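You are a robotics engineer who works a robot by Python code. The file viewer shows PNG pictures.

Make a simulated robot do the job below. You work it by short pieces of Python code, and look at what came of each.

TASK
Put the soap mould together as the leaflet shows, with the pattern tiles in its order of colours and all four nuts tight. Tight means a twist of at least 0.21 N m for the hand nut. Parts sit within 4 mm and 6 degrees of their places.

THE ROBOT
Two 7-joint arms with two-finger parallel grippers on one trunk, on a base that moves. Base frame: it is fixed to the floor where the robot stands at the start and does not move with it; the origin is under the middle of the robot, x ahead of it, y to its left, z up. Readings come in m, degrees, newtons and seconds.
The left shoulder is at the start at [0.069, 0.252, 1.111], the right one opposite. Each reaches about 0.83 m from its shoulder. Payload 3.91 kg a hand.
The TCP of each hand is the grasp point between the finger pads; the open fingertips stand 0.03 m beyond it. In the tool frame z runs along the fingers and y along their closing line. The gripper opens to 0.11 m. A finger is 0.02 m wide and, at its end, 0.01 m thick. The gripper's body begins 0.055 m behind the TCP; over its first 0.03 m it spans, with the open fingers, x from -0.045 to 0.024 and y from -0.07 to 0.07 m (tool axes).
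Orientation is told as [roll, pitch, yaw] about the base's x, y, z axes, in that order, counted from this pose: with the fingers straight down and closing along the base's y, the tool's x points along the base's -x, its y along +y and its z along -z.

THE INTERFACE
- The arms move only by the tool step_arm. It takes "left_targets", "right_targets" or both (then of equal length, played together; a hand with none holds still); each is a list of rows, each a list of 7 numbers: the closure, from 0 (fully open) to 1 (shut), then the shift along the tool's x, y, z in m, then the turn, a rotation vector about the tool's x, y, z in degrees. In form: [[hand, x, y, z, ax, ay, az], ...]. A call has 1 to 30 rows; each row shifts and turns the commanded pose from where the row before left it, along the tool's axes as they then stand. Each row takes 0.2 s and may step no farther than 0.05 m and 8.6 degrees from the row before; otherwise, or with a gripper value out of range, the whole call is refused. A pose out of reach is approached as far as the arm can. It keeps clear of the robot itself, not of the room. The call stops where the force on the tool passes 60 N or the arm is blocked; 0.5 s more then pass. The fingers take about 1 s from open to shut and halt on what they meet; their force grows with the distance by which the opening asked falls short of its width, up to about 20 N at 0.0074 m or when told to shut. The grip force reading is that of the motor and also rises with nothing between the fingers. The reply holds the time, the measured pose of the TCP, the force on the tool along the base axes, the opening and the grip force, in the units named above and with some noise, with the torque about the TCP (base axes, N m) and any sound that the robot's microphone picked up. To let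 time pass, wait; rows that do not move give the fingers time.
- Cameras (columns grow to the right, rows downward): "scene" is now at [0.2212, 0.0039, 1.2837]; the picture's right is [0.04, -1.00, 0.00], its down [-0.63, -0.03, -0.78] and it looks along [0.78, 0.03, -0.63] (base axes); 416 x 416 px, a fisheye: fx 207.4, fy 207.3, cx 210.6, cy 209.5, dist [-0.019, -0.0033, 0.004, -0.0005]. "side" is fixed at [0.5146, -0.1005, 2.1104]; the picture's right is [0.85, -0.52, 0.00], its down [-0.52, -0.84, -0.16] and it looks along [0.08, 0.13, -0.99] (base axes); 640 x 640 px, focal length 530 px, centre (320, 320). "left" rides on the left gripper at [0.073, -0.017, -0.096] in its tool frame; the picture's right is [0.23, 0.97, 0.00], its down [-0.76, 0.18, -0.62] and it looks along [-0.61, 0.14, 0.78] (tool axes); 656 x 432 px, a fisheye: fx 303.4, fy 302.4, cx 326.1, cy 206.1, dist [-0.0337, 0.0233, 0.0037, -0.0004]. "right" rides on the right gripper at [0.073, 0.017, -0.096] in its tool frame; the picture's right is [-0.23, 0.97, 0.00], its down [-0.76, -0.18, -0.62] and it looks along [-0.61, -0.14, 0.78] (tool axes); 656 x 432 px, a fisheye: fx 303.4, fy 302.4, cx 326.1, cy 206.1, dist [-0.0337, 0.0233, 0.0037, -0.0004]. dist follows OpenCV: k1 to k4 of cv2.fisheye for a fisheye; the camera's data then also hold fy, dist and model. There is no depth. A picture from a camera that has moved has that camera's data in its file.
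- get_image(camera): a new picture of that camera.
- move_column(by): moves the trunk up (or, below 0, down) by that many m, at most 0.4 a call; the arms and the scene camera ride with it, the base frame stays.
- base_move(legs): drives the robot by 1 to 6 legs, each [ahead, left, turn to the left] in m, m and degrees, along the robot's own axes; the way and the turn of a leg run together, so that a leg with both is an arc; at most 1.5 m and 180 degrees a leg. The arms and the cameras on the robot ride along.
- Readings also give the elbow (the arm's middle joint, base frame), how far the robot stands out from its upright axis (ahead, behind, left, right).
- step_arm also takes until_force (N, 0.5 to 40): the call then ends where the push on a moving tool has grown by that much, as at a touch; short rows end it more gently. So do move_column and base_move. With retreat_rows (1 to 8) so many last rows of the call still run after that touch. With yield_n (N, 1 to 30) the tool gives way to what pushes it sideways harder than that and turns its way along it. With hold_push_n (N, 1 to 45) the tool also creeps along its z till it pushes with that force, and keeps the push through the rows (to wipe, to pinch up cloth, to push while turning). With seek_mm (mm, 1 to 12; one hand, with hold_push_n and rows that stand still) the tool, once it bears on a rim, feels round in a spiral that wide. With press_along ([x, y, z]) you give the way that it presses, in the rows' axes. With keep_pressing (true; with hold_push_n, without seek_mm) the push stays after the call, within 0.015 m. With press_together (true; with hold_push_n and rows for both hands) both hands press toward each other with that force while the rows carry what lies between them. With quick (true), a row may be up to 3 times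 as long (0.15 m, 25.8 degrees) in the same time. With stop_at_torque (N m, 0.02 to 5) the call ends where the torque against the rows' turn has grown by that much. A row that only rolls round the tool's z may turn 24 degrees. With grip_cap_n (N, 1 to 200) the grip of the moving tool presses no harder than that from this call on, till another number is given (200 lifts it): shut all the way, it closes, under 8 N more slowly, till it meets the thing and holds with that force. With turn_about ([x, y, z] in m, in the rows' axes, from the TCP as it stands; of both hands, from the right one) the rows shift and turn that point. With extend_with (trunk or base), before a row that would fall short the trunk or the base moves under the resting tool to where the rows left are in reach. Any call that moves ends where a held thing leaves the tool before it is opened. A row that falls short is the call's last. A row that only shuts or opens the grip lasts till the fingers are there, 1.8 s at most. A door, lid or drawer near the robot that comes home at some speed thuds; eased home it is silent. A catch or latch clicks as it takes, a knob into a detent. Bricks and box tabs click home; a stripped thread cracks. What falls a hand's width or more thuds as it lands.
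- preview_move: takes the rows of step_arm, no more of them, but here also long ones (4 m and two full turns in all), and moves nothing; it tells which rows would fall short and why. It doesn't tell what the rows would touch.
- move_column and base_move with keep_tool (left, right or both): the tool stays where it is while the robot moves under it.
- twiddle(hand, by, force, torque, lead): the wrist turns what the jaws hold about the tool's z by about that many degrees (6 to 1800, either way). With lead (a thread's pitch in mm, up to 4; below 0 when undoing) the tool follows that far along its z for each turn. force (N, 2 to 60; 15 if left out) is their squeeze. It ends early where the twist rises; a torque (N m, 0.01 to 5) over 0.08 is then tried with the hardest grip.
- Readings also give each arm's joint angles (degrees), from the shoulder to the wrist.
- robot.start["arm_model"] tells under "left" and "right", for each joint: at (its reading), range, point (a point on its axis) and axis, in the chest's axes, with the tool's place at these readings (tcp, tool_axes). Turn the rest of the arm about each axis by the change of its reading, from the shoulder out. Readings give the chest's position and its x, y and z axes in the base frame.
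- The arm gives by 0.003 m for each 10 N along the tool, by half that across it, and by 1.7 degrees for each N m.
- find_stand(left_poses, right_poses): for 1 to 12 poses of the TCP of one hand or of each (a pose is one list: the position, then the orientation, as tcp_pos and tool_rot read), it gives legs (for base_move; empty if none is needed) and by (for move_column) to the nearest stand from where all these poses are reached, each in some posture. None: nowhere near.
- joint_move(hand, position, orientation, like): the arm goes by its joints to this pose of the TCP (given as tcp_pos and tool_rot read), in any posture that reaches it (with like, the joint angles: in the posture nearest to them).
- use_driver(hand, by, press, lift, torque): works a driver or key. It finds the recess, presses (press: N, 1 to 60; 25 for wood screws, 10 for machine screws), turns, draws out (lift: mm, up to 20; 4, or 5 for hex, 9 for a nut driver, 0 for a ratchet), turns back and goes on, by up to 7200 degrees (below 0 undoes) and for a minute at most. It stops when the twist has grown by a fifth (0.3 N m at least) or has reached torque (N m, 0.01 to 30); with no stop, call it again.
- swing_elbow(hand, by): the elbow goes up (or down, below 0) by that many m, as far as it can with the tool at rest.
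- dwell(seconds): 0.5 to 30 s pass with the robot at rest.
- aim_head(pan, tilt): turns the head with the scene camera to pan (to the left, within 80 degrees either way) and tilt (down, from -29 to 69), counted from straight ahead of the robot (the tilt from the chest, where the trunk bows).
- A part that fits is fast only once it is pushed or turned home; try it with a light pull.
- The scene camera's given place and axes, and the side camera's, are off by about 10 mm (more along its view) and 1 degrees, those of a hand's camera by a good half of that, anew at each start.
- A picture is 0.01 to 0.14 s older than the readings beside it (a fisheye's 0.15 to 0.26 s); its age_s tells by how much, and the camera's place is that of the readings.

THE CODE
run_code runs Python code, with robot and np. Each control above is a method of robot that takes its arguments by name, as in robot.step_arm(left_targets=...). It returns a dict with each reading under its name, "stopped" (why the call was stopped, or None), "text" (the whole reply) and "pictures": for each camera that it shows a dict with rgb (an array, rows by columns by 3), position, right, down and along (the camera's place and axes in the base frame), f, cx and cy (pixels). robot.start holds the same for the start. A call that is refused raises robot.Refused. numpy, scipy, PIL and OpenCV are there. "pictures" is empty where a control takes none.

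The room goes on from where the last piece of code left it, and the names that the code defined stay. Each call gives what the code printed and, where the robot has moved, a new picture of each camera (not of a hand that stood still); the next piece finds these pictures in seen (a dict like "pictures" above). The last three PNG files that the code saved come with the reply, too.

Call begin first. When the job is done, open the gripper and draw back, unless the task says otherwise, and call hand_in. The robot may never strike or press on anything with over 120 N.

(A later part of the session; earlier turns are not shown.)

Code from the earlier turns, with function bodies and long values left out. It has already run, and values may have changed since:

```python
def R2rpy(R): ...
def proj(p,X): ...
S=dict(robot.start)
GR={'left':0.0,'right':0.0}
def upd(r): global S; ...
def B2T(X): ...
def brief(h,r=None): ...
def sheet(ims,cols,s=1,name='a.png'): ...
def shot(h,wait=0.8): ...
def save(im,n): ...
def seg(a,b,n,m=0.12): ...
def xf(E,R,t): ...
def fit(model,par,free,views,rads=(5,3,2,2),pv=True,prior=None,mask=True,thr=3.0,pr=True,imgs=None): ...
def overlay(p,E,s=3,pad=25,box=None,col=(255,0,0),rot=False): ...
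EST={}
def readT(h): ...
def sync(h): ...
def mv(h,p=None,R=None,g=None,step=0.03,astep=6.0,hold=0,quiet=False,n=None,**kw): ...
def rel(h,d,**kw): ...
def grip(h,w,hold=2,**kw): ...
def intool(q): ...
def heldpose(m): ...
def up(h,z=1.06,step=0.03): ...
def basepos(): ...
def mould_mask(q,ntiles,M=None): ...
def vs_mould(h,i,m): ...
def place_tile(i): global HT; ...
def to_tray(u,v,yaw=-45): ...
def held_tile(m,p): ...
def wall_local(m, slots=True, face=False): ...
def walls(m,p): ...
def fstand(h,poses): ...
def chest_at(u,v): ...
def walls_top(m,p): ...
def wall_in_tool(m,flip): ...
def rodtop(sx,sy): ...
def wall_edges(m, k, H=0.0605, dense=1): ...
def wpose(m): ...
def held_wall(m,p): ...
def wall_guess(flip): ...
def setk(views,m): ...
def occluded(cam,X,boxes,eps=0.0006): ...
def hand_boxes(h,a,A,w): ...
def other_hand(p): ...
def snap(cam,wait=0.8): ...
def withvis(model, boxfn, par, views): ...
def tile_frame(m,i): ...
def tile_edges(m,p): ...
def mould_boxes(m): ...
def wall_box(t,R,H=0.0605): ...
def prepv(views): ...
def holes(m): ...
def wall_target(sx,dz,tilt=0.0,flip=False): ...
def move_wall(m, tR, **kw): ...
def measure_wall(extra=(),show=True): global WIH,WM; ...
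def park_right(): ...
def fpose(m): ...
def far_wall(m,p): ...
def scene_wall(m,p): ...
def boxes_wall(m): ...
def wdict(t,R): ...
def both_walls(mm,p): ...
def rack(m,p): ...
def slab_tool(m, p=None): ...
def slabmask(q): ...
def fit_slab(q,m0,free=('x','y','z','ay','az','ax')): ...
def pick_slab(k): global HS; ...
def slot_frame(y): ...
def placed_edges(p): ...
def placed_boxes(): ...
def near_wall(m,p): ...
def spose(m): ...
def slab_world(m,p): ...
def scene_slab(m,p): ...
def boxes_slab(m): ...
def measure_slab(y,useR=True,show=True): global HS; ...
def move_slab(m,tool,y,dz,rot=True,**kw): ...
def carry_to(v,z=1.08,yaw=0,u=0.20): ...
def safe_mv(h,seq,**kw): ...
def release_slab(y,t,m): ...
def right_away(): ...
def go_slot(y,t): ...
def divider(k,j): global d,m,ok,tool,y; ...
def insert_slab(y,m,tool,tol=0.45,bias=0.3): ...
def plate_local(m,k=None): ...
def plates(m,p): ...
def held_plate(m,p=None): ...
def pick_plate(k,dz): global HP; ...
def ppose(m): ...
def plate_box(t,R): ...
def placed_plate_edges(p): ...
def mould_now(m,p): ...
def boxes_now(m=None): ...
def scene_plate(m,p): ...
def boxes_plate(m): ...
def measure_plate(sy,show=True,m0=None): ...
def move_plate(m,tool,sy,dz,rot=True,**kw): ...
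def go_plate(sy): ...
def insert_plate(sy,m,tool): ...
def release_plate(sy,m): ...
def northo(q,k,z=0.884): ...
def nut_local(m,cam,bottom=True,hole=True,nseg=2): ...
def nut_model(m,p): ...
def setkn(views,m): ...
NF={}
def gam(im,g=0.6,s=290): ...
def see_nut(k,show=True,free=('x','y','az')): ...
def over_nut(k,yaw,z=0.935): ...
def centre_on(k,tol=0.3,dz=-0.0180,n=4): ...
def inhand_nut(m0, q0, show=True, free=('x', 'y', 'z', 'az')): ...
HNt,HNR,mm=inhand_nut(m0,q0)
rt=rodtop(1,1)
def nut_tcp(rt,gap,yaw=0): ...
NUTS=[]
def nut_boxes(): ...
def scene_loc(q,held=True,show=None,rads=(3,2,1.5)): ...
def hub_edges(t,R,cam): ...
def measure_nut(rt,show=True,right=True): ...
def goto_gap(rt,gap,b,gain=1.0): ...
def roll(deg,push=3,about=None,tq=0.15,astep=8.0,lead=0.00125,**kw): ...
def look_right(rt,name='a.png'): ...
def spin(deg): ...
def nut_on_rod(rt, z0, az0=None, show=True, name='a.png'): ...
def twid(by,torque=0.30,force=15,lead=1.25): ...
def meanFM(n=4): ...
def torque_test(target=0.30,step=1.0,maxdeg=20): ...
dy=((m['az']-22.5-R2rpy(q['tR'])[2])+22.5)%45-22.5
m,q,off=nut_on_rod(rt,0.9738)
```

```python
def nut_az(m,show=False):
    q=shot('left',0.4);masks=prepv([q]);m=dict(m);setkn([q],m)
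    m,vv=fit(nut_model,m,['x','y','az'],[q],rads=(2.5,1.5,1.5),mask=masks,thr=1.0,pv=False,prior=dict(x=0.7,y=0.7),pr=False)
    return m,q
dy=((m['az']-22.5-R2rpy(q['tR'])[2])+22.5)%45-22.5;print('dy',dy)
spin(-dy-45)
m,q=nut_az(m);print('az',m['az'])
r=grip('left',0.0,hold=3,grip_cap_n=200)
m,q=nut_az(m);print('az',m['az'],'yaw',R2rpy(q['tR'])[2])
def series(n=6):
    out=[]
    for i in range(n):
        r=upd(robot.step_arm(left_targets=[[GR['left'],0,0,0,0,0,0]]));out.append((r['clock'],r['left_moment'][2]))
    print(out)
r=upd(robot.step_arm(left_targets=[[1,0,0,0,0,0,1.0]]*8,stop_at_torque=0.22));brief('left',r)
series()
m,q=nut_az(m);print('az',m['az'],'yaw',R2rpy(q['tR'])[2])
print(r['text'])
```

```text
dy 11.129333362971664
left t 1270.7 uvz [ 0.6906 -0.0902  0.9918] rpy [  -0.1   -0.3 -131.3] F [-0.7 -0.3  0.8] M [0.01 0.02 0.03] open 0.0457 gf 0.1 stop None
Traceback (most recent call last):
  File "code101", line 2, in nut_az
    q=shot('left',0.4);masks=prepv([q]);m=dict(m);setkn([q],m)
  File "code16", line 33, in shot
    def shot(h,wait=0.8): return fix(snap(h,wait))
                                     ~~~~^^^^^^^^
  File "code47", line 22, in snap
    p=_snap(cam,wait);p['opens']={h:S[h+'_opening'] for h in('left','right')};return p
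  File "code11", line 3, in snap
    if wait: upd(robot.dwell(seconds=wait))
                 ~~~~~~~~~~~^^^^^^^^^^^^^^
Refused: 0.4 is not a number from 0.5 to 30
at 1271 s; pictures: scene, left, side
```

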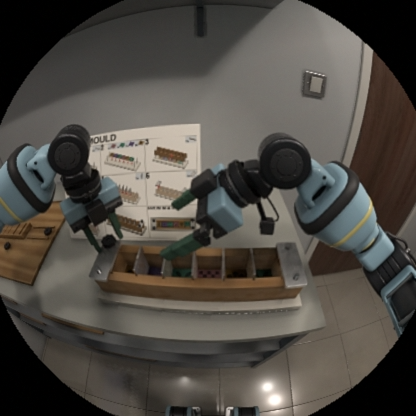

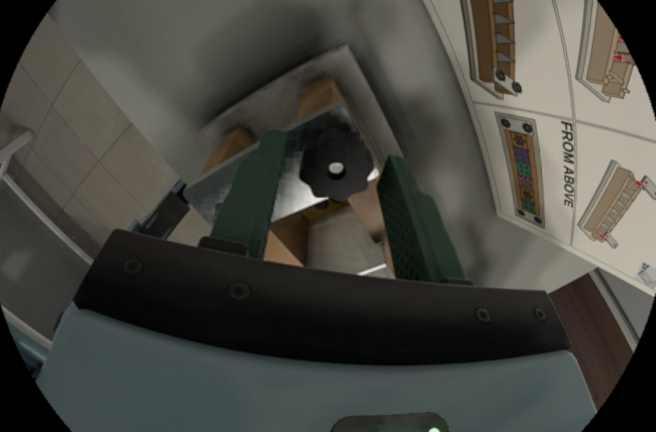

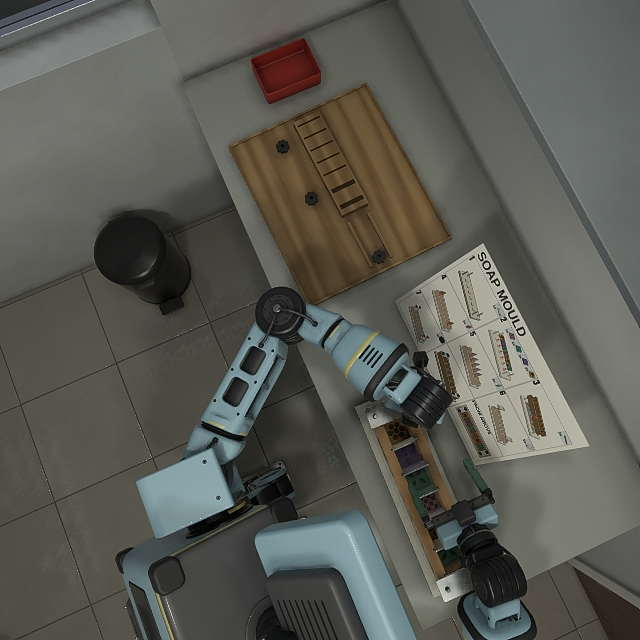

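```python
def nut_az(m,show=False):
    q=shot('left',0.5);masks=prepv([q]);m=dict(m);setkn([q],m)
    m,vv=fit(nut_model,m,['x','y','az'],[q],rads=(2.5,1.5,1.5),mask=masks,thr=1.0,pv=False,prior=dict(x=0.7,y=0.7),pr=False)
    return m,q
def series(n=6):
    out=[]
    for i in range(n):
        r=upd(robot.step_arm(left_targets=[[GR['left'],0,0,0,0,0,0]]));out.append((r['clock'],r['left_moment'][2]))
    print(out)
m,q=nut_az(m);print('az',m['az']);qa=q
r=grip('left',0.0,hold=3,grip_cap_n=200)
m,q=nut_az(m);print('az',m['az'],'yaw',R2rpy(q['tR'])[2]);qb=q
r=upd(robot.step_arm(left_targets=[[1,0,0,0,0,0,1.0]]*8,stop_at_torque=0.22));brief('left',r)
series()
m,q=nut_az(m);print('az',m['az'],'yaw',R2rpy(q['tR'])[2])
print(r['text'])
sheet([gam(overlay(p,nut_model(m,q)[:0] if p is not q else nut_model(m,q),s=4,box=(270,110,410,220)),0.5,330) for p in(qa,qb,q)],3,1,'a.png')
```

```text
az 160.54570771774178
left t 1272.3 uvz [ 0.691  -0.0905  0.9918] rpy [   0.2   -0.2 -131.3] F [ 1.  -1.3 -0.2] M [-0.04 -0.05  0.04] open 0.0318 gf 19.7 stop None
az 161.0493120244238 yaw -131.28425526047732
left t 1275.1 uvz [ 0.6908 -0.0905  0.9918] rpy [   0.1   -0.2 -137.2] F [-1.3 -0.4 -0.8] M [ 0.01 -0.04 -0.22] open 0.0315 gf 20.3 stop stopped in row 8 (left hand): the torque grew by the amount asked; the commanded pose is now the measured one
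[(1275.4, -0.15), (1275.7, -0.13), (1276.0, -0.11), (1276.3, -0.08), (1276.6, -0.01), (1276.9, -0.06)]
az 161.43690359316943 yaw -136.75152059630796
clock: 1275.1
left_tcp_pos: [0.6708, -0.1881, 0.9918]
left_tool_rot: [0.1, -0.2, -145.4]
left_contact_force: [-1.3, -0.2, -0.8]
left_moment: [0.0, -0.04, -0.22]
left_opening: 0.0315
left_grasp_force: 20.3
left_joint angles: [116.4, 45.8, -74.5, 108.0, 92.7, -103.3, -74.8]
left_elbow: [0.5423, 0.0831, 1.1094]
right_tcp_pos: [0.6385, -0.3552, 1.0348]
right_tool_rot: [-0.4, -52.0, 82.1]
right_contact_force: [0.5, 0.7, -0.2]
right_moment: [-0.03, 0.01, -0.03]
right_opening: 0.1102
right_grasp_force: 0.1
right_joint angles: [95.6, 20.5, -53.5, 104.5, 87.8, -70.9, -16.4]
right_elbow: [0.4734, -0.7301, 1.0018]
left joints allow a turn about the tool's z of: [90.0, -240.0]
trunk travel left (down, up): [-0.376, 0.138]
robot x, y, heading: [0.156, -0.3332, -8.7]
stands out: [0.551, 0.299, 0.543, 0.418]
chest position: [0.2073, -0.343, 1.1225]
chest axes: [[0.8667, -0.125, -0.4829], [0.1427, 0.9898, -0.0001], [0.478, -0.0689, 0.8757]]
head pan, tilt: [0.0, 40.1]
stops so far: 1
stopped in row 8 (left hand): the torque grew by the amount asked; the commanded pose is now the measured one
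at 1277 s; pictures: scene, left, side, a.png
```

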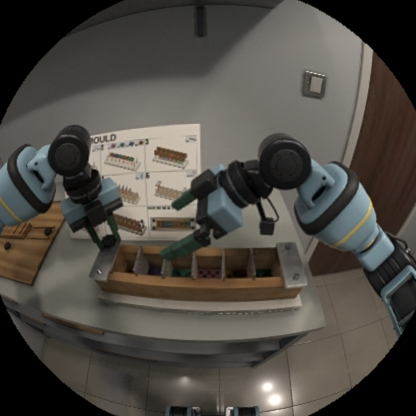

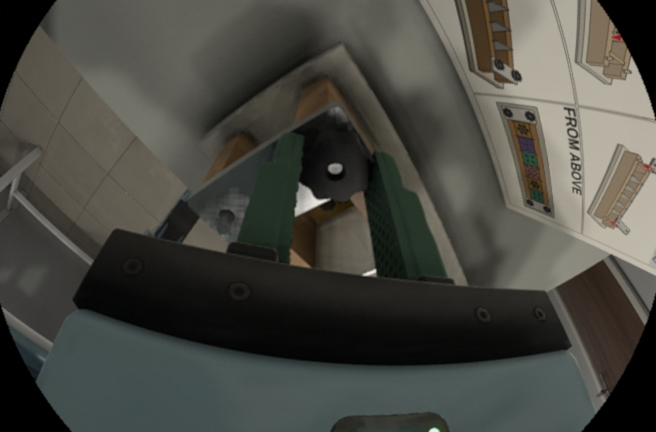

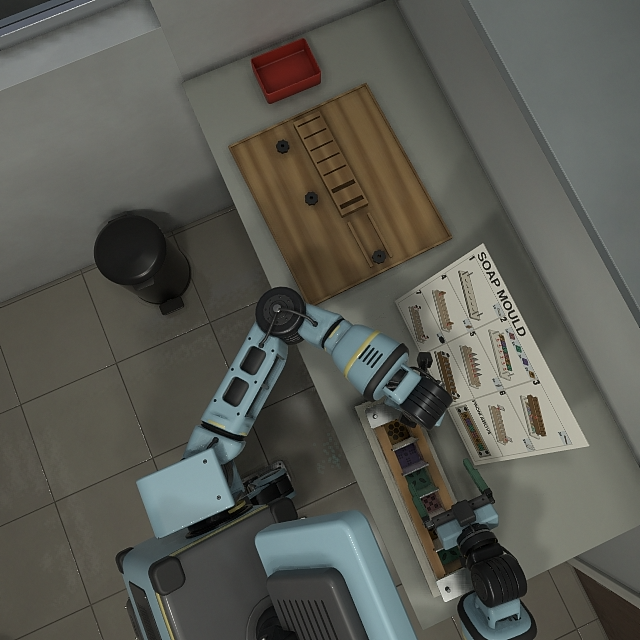

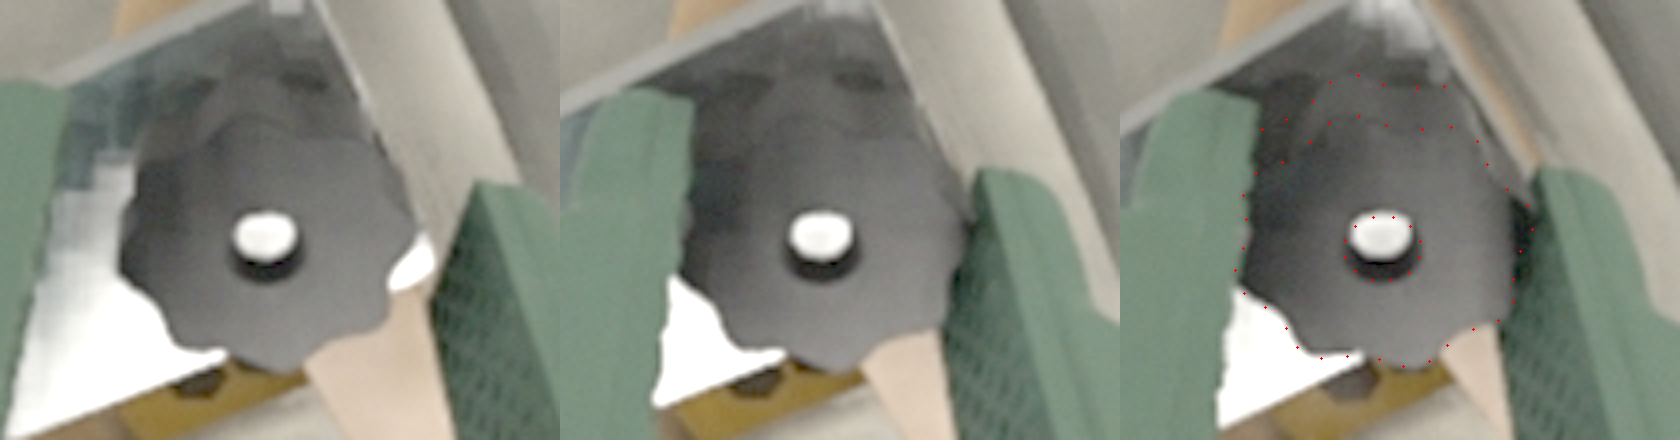

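```python
grip('left',0.046,hold=2);sync('left')
def az_now(m,n=2):
    out=[]
    for i in range(n):
        m,q=nut_az(m);out.append(m['az'])
    return m,q,np.mean(out)
def square(m,yaw0):
    # turn the open hand to the lobe-square yaw nearest yaw0
    y=m['az']-22.5;y=y+45*np.round((yaw0-y)/45);cur=R2rpy(readT('left')[1])[2]
    return y,cur
spin(-135-5.5)
m,q,a0=az_now(m);print('az',a0,'yaw',R2rpy(q['tR'])[2]);qa=q
t0=S['clock']
r=twid(60,torque=0.34)
m,q,off=nut_on_rod(rt,0.9738)
```

```text
left t 1278.4 uvz [ 0.6908 -0.0906  0.9918] rpy [   0.    -0.1 -136.7] F [-1.6 -0.  -0.7] M [-0.02  0.02  0.02] open 0.0463 gf 0.2 stop None
left t 1280.5 uvz [ 0.6911 -0.0905  0.9916] rpy [0.  0.4 4. ] F [ 0.8 -0.6  0.6] M [0.02 0.   0.  ] open 0.0463 gf 0.1 stop None
az 161.46125043591485 yaw 3.7530517984755116
left t 1288.5 uvz [ 0.6902 -0.0887  0.9927] rpy [ -0.3  -0.2 -56.4] F [ 0.2 -0.4 -1. ] M [-0.01 -0.04 -0.01] open 0.0486 gf 0.0 stop None
['stops so far: 1', 'fingers rolled: 60.0', 'strokes: 1'] [104.0, 41.8, -57.3, 107.8, 86.0, -114.4, 5.8]
{} n [254] med px [0.2]
 inliers 40 nut-tcp [  0.15  -0.54 -18.06] az -19.3 nut top in mould frame - rod [0.38 0.19 4.17] vis-read [ 0.35 -0.06 -0.27]
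at 1289 s; pictures: scene, left, side, a.png
```

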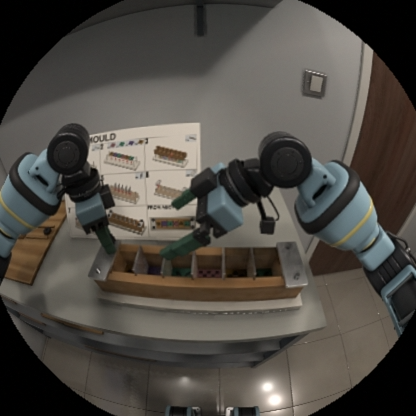

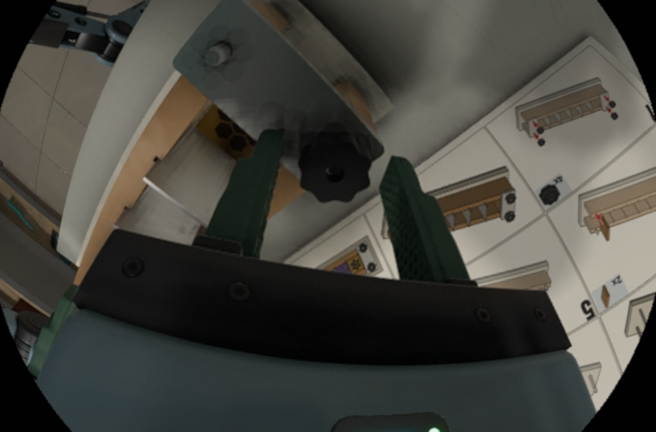

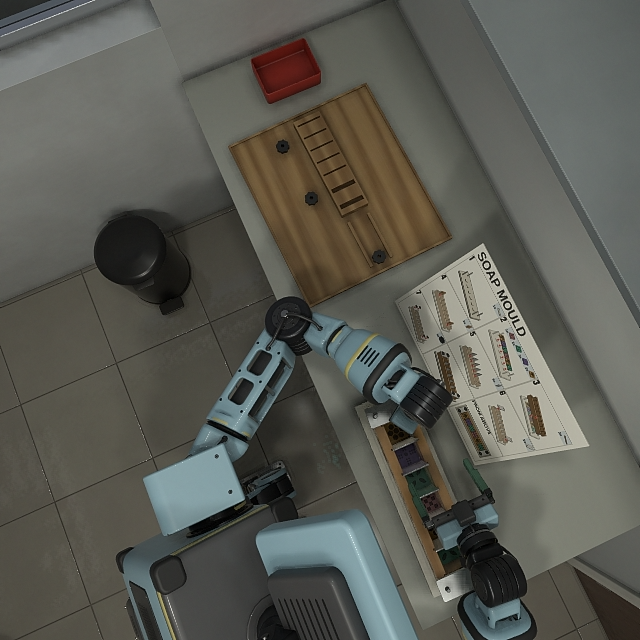

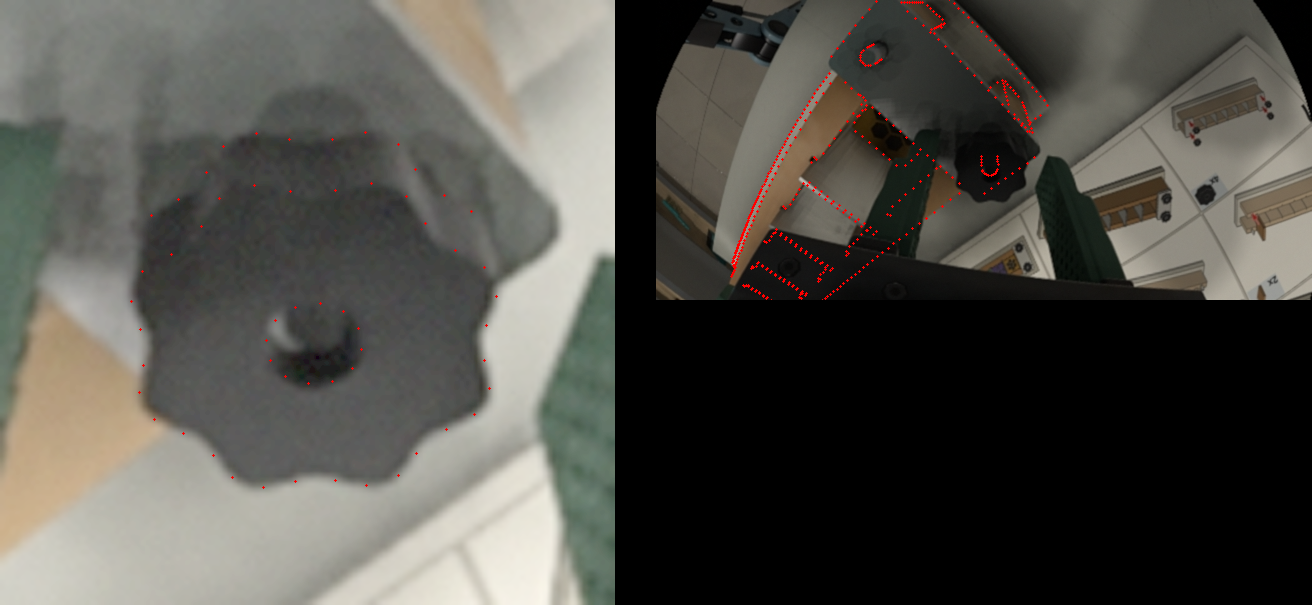

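```python
spin(-60)
m,q,a0=az_now(m);print('az',a0,'yaw',R2rpy(q['tR'])[2])
r=grip('left',0.0,hold=3,grip_cap_n=200)
m,q,a0=az_now(m);print('gripped az',a0,'yaw',R2rpy(q['tR'])[2])
def burst(deg,per,**kw):
    global m,q
    n=int(round(deg/per));r=upd(robot.step_arm(left_targets=[[1,0,0,0,0,0,per]]*n,**kw))
    print(' end Mz',r['left_moment'][2],'F',r['left_contact_force'],'open',r['left_opening'],'t',r['clock'],r['stopped'],[l for l in r['text'].split('\n') if 'sound' in l or 'heard' in l or 'crack' in l]);series(3)
    m,q,a=az_now(m,1);print('   az',round(a,2),'yaw',round(R2rpy(q['tR'])[2],2));return r
for i in range(3): r=burst(6,1.0)
save(gam(overlay(q,nut_model(m,q),s=5,pad=25),0.5,330),'a.png')
```

```text
left t 1290.4 uvz [ 0.691  -0.0894  0.9913] rpy [ 0.  -0.1  3.9] F [0.4 0.1 0.4] M [0. 0. 0.] open 0.0486 gf 0.0 stop None
az -19.096013344650395 yaw 3.685112974321936
left t 1292.5 uvz [ 0.6908 -0.089   0.9911] rpy [-0.3 -0.1  3.8] F [-0.6  0.7 -0.4] M [-0.04  0.02  0.04] open 0.0316 gf 20.2 stop None
gripped az -19.081541248920693 yaw 3.7799068547549854
 end Mz 0.28 F [-0.3, 0.6, 0.7] open 0.032 t 1295.2 None []
[(1295.4, 0.19), (1295.7, 0.17), (1296.0, 0.15)]
   az -20.67 yaw -2.16
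 end Mz 0.22 F [-0.1, 0.0, 0.4] open 0.032 t 1298.0 None []
[(1298.4, 0.22), (1298.7, 0.12), (1299.0, 0.15)]
   az -21.63 yaw -8.15
 end Mz 0.15 F [0.5, -0.9, 0.2] open 0.0316 t 1301.0 None []
[(1301.2, 0.1), (1301.5, 0.14), (1301.8, 0.07)]
   az -22.02 yaw -14.06
at 1302 s; pictures: scene, left, side, a.png
```

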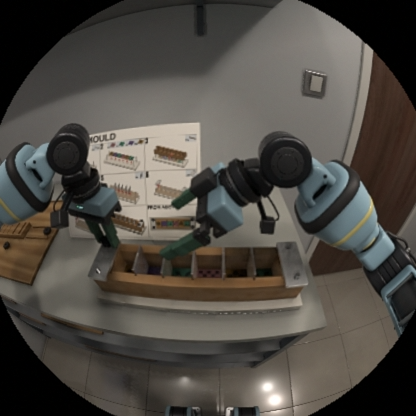

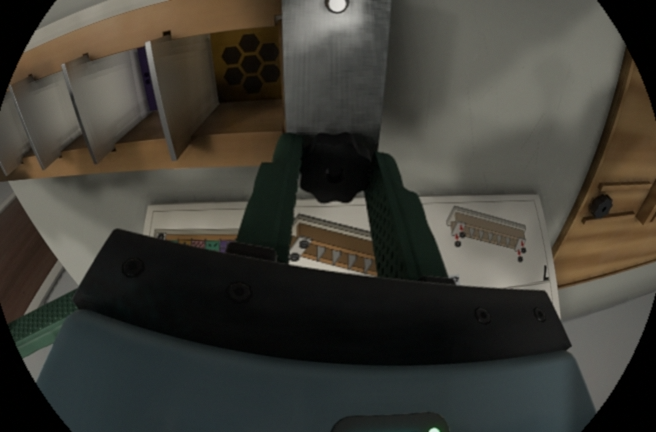

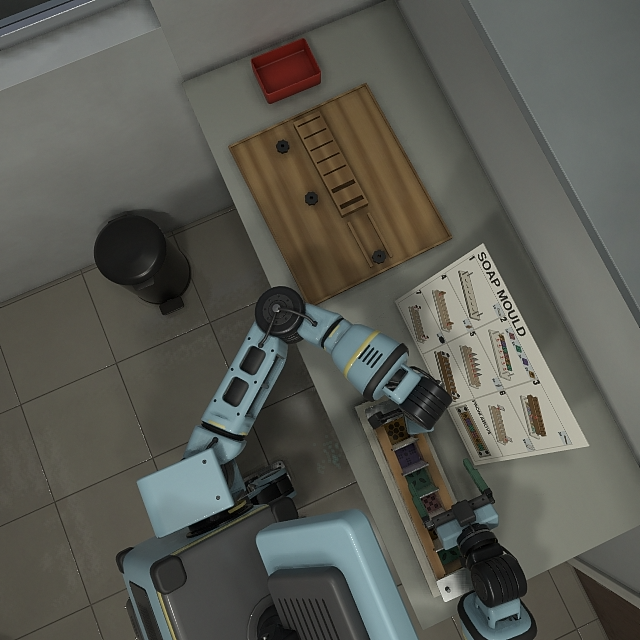

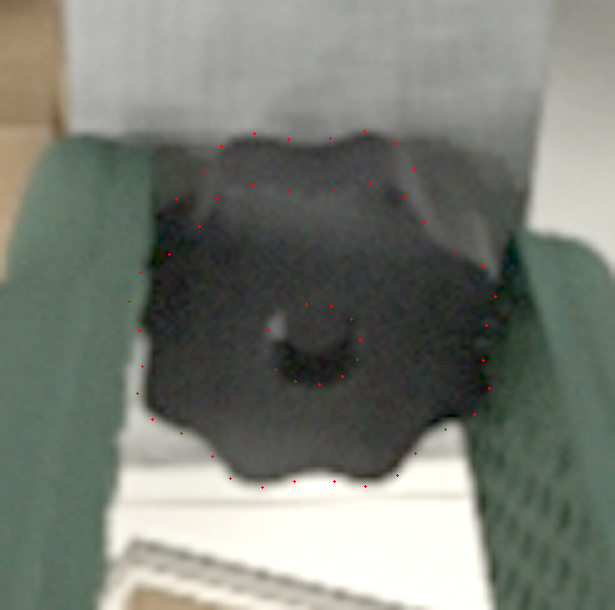

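```python
grip('left',0.046,hold=2);sync('left')
NUTS.append((1,1))
up('left',1.06,step=0.02)
right_away()
to_tray(0.218,0.14,yaw=-19)
print(basepos())
sync('left')
print(over_nut('N3',NF['N3']['az']-22.5));brief('left')
m,q=see_nut('N3')
```

```text
left t 1303.3 uvz [ 0.69   -0.0886  0.9914] rpy [ -0.1  -0.1 -14.1] F [-0.4 -0.8  0.5] M [0.04 0.03 0.  ] open 0.0457 gf 0.0 stop None
base uv [0.2188 0.1394] -8.6 stop None t 1315.3
[0.2188 0.1394 0.    ]
True
left t 1317.9 uvz [0.6953 0.4467 0.9348] rpy [  0.3   0.  -18.6] F [ 0.4 -0.8  0.2] M [-0.05 -0.02  0.01] open 0.0457 gf 0.0 stop None
{'x': 696.28, 'y': 446.8, 'az': 3.29} n [45] med px [0.2]
 nut - tcp mm [  0.68   0.03 -50.74] tool rpy [  0.29  -0.05 -18.63]
at 1319 s; pictures: scene, right, left, side, a.png
```

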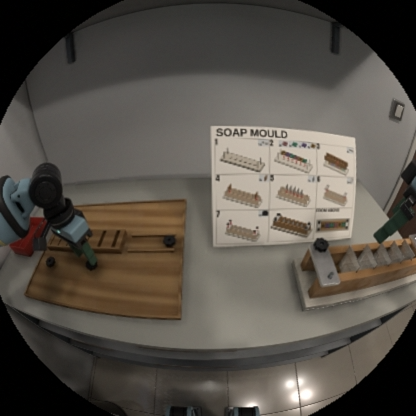

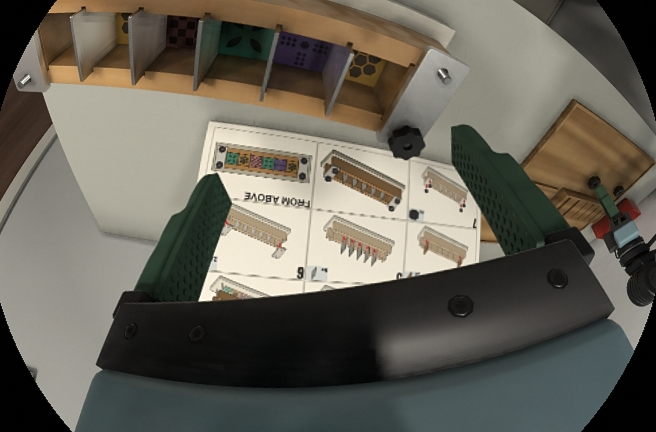

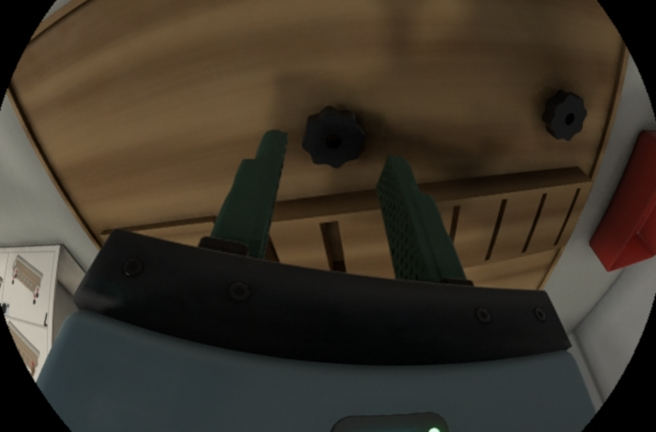

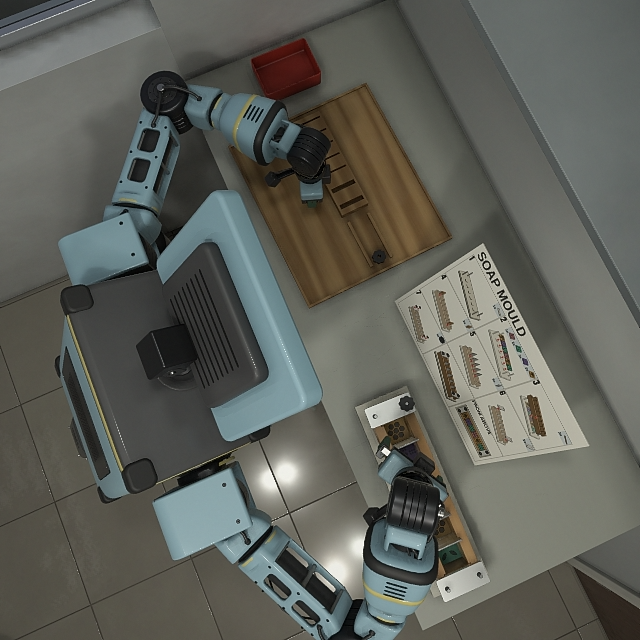

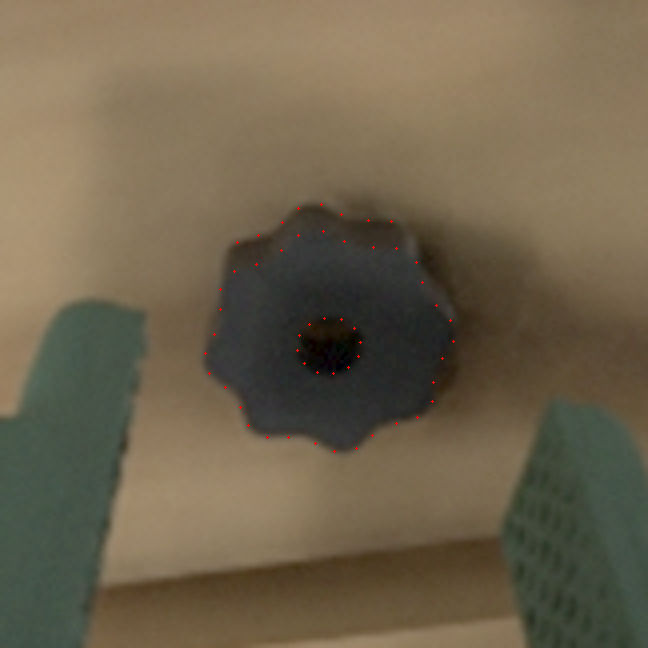

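```python
def centre_on(k,tol=0.45,dz=-0.0180,n=5):
    for i in range(n):
        m,q=see_nut(k,show=False);d=heldpose(m)[0]-q['tp'];NF[k]=m
        if (np.hypot(d[0],d[1])<tol/1000 and abs(d[2]-dz)<0.001) or i==n-1: break
        rel('left',0.6*np.array([d[0],d[1],d[2]-dz]),quiet=True)
    return m,q
def take_nut(k,m):
    global HNt,HNR
    NF[k]=m;yaw=R2rpy(EST['left'][1])[2]
    r=mv('left',[m['x'],m['y'],0.9030],[0,0,yaw],step=0.008,until_force=4)
    if r['stopped']: return False
    m,q=centre_on(k)
    grip('left',0.0,hold=3,grip_cap_n=200)
    m,q=see_nut(k,show=False)
    rel('left',[0,0,0.012],step=0.006,quiet=True);up('left',0.99);brief('left')
    HNt,HNR,mm=inhand_nut(m,q);print(np.round(HNt*1000,2));return True
print(take_nut('N3',m))
```

```text
left t 1320.6 uvz [0.6973 0.4486 0.904 ] rpy [  0.3  -0.1 -18.6] F [-0.3  0.5  0.1] M [-0.01  0.01  0.03] open 0.0457 gf 0.0 stop None
{'x': 697.14, 'y': 447.97, 'az': 3.21} n [39] med px [0.15]
 nut - tcp mm [  0.01   0.09 -18.19] tool rpy [  0.25  -0.   -18.67]
left t 1322.8 uvz [0.6972 0.4488 0.9037] rpy [  0.3   0.  -18.6] F [0.6 0.1 0.3] M [-0.04  0.07  0.01] open 0.0315 gf 20.0 stop None
{'x': 697.19, 'y': 447.96, 'az': 3.53} n [30] med px [0.25]
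 nut - tcp mm [  0.05   0.11 -18.19] tool rpy [  0.26  -0.   -18.67]
left t 1325.3 uvz [0.6959 0.4469 0.9909] rpy [  0.3   0.  -18.6] F [ 0.5 -0.   0.2] M [ 0.    0.04 -0.03] open 0.0315 gf 20.1 stop None
{'x': 0.25, 'y': 0.12, 'z': -18.44, 'az': 21.71} n [36] med px [0.27]
[-0.25  0.12 18.44]
True
at 1326 s; pictures: scene, left, side, a.png
```

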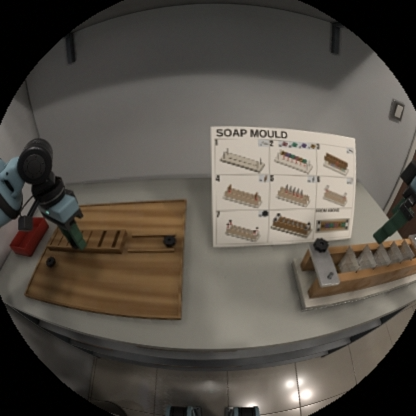

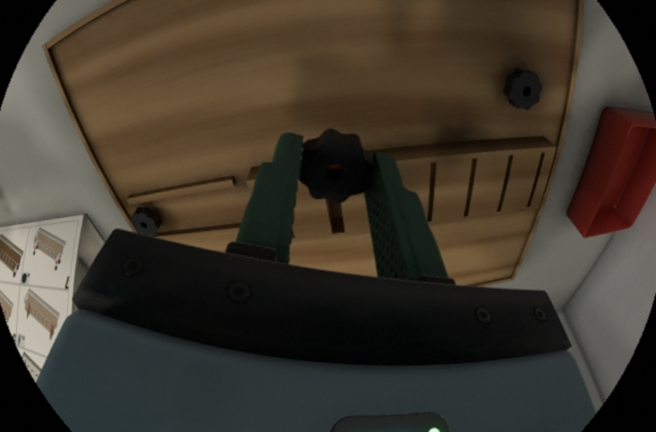

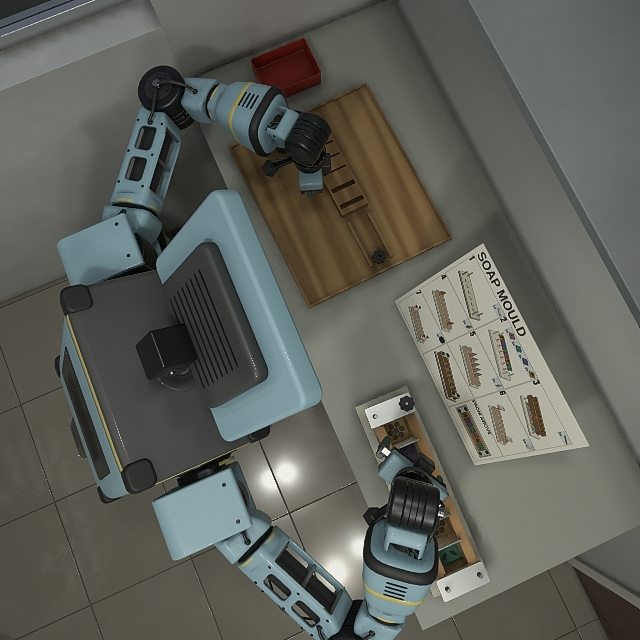

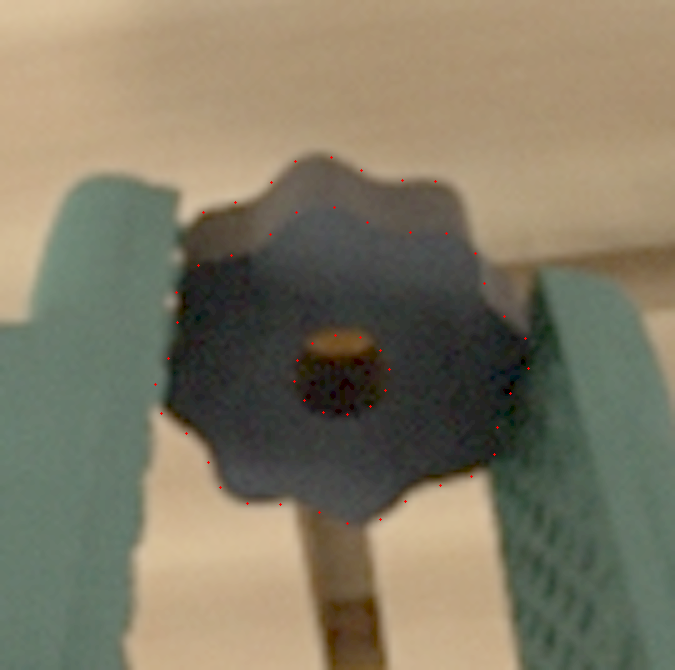

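```python
def measure_nut(rt,show=True,right=True):
    q=shot('left');a,A,v,mod=scene_loc(q,rads=(6,4,2,1.5))
    c=a+A@HNt;Rn=A@HNR;b=c+Rn@[0,0,-0.0165]
    print(' nut bottom - rod top mm',np.round((b-rt)*1000,2),'| by readings',np.round((q['tp']+q['tR']@(HNt+HNR@[0,0,-0.0165])-rt)*1000,2),'vis rpy',np.round(R2rpy(A),2),'nut axis',np.round(np.degrees(Rn[:2,2]),2))
    if show:
        ims=[overlay(v,mod({},v),s=2,box=(0,0,656,260))]
        if right:
            qr=shot('right',0);ar,Ar,vr,modr=scene_loc(qr,rads=(5,3,2,1.5))
            uv=proj(vr,rt[None])[0].astype(int);box=(uv[0]-60,uv[1]-30,uv[0]+60,uv[1]+45)
            fing=xf(np.vstack([seg([k*0.009,s*(q['open']/2+0.008),0.03],[k*0.009,s*(q['open']/2+0.008),0.015],4) for k in(-1,1) for s in(-1,)]),A,a)
            E=np.vstack([modr({},vr),fing,xf(nut_local({},np.array([0,0,1.]),bottom=False,hole=False),Rn,c)])
            ims.append(np.hstack([gam(overlay(vr,E,s=5,box=box,rot=True)),gam(overlay(vr,E[:0],s=5,box=box,rot=True))]))
        sheet(ims,1,1,'a.png')
    return b,(a,A)
def bring_nut(sx,sy,ub):
    rt=rodtop(sx,sy)
    carry_to(rt[1]-0.22,z=1.06,u=ub)
    print(safe_mv('left',[(nut_tcp(rt,0.05),[0,0,0]),(nut_tcp(rt,0.008),[0,0,0])]));brief('left')
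    v=rt[1]
    print(safe_mv('right',[([rt[0]-0.02,v-0.36,1.09],[0,-25,70]),([rt[0]-0.005,v-0.18,1.045],[0,-40,90]),([rt[0]-0.005,v-0.175,1.035],[0,-52,90])]));brief('right')
    return rt
rt=bring_nut(-1,1,0.16)
b,(a,A)=measure_nut(rt)
```

```text
base uv [ 0.1594 -0.3149] -8.5 stop None t 1333.2
True
left t 1334.8 uvz [ 0.6201 -0.0874  1.0126] rpy [-0.2 -0.2  0. ] F [ 0.1  0.6 -0.5] M [-0.01 -0.01  0.03] open 0.0315 gf 19.7 stop None
  ! off by [-2.5  2.3 -1.3] 0.36
  ! off by [ 2.2 -2.3 -0.3] 0.69
True
right t 1339.2 uvz [ 0.6151 -0.263   1.035 ] rpy [  0.2 -52.4  89.7] F [-0.5 -0.8  0. ] M [-0.    0.01 -0.01] open 0.1102 gf 0.1 stop None
{} n [374] med px [0.21]
 nut bottom - rod top mm [0.23 1.42 7.84] | by readings [-0.06  0.31  7.8 ] vis rpy [-0.21 -0.22  0.09] nut axis [-0.21  0.47]
{} n [254] med px [0.3]
at 1340 s; pictures: scene, right, left, side, a.png
```

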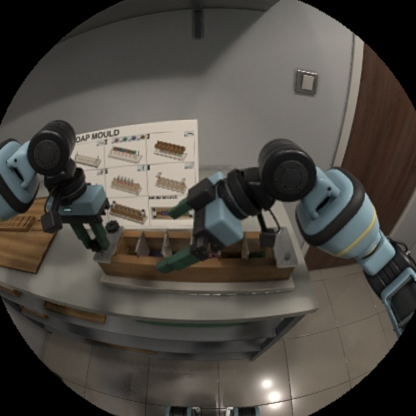

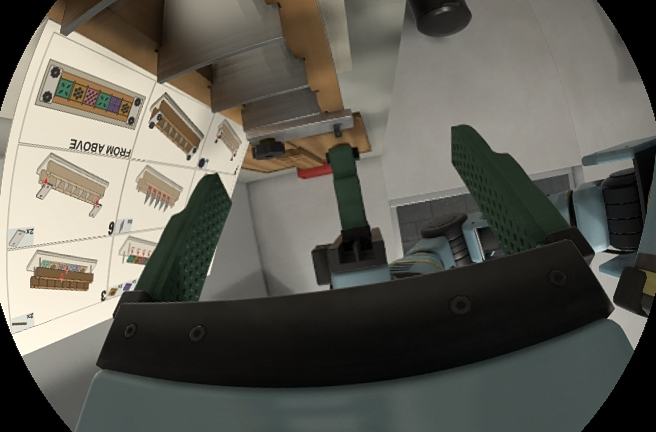

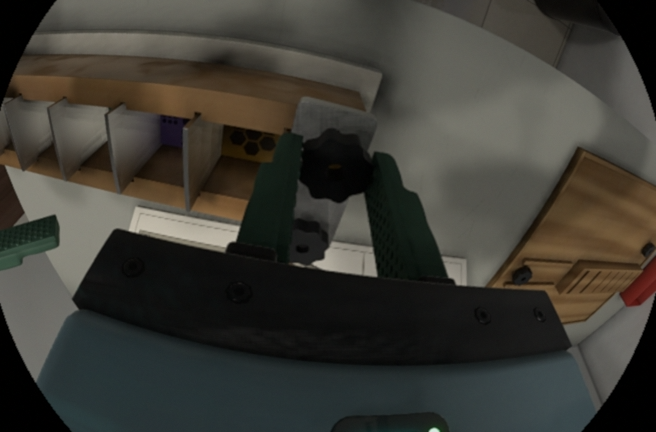

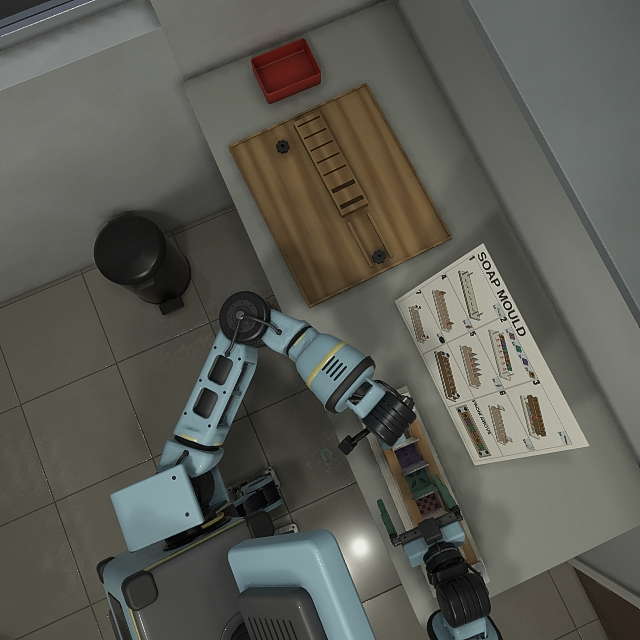

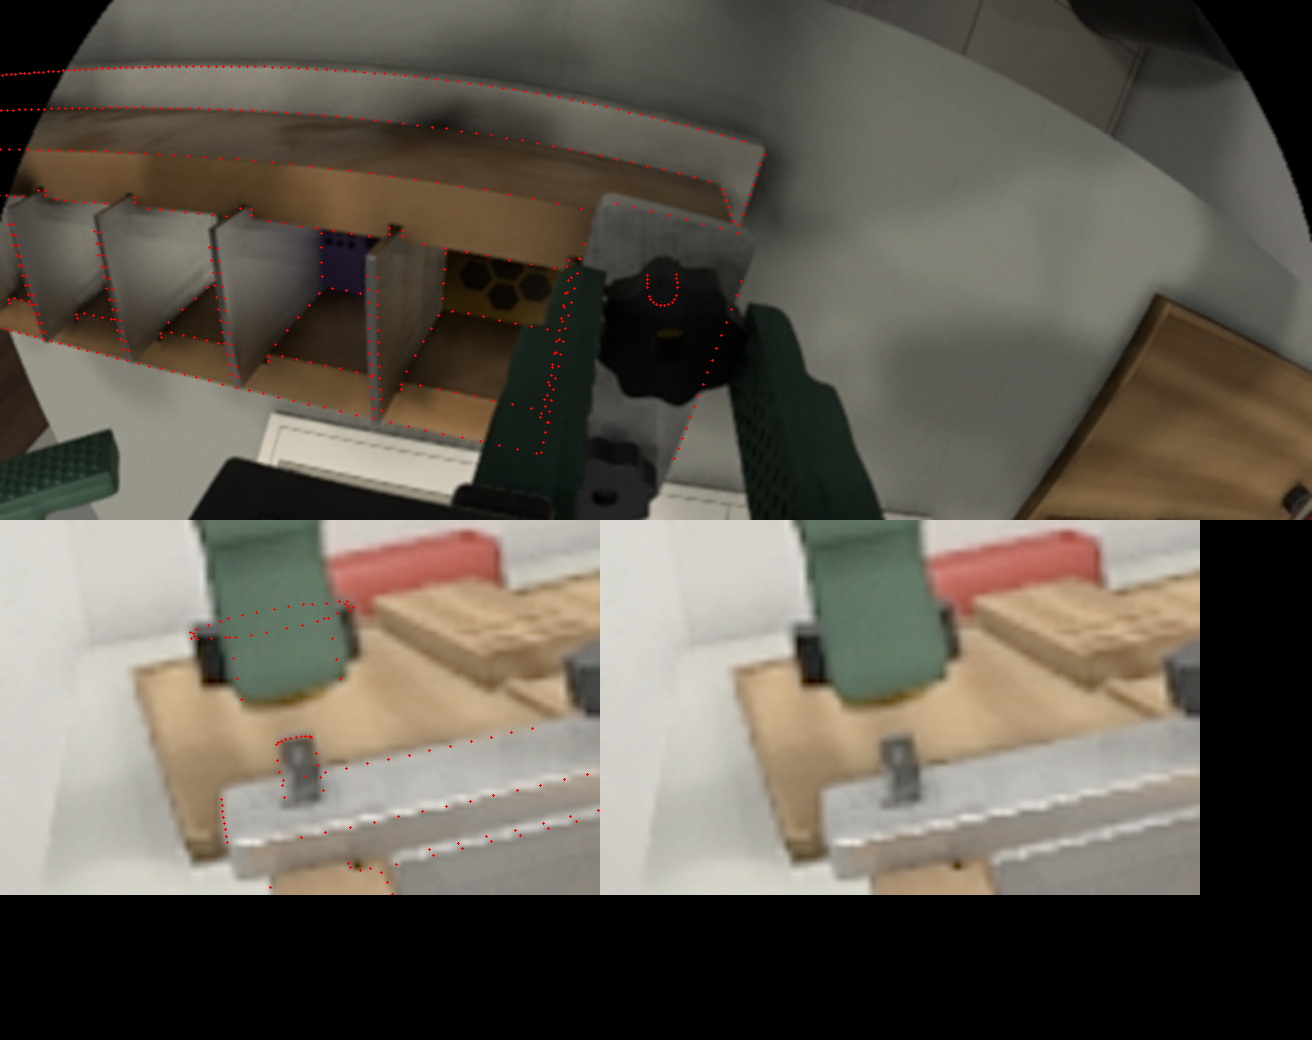

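```python
def align_nut(rt,b,gap=0.002,tol=0.5,n=5):
    for i in range(n):
        goto_gap(rt,gap,b,gain=1.0 if i==0 else 0.6)
        b,_=measure_nut(rt,show=False)
        if np.hypot(*(b-rt)[:2])<tol/1000: return b,True
    return b,False
b,ok=align_nut(rt,b);print(ok)
if ok:
    d=(rt-b);r=rel('left',[0.5*d[0],0.5*d[1],-0.013],step=0.0006,until_force=2.5)
    b,(a,A)=measure_nut(rt)
```

```text
{} n [364] med px [0.24]
 nut bottom - rod top mm [ 0.25 -0.08  1.87] | by readings [ 0.25 -0.3   1.73] vis rpy [-0.25 -0.18  0.08] nut axis [-0.17  0.5 ]
True
left t 1345.8 uvz [ 0.618  -0.0892  0.9959] rpy [-0.1 -0.2 -0. ] F [ 1.1 -0.1  0. ] M [0.07 0.03 0.02] open 0.0315 gf 19.6 stop stopped in row 19 (left hand): the force on the tool changed by as much as was asked; the commanded pose now lies on the row's line, as far along as the tool got
{} n [340] med px [0.27]
 nut bottom - rod top mm [ 0.19  0.17 -8.78] | by readings [-0.08 -1.07 -8.55] vis rpy [-0.12 -0.26  0.1 ] nut axis [-0.25  0.38]
{} n [233] med px [0.31]
at 1347 s; pictures: scene, left, side, a.png
```

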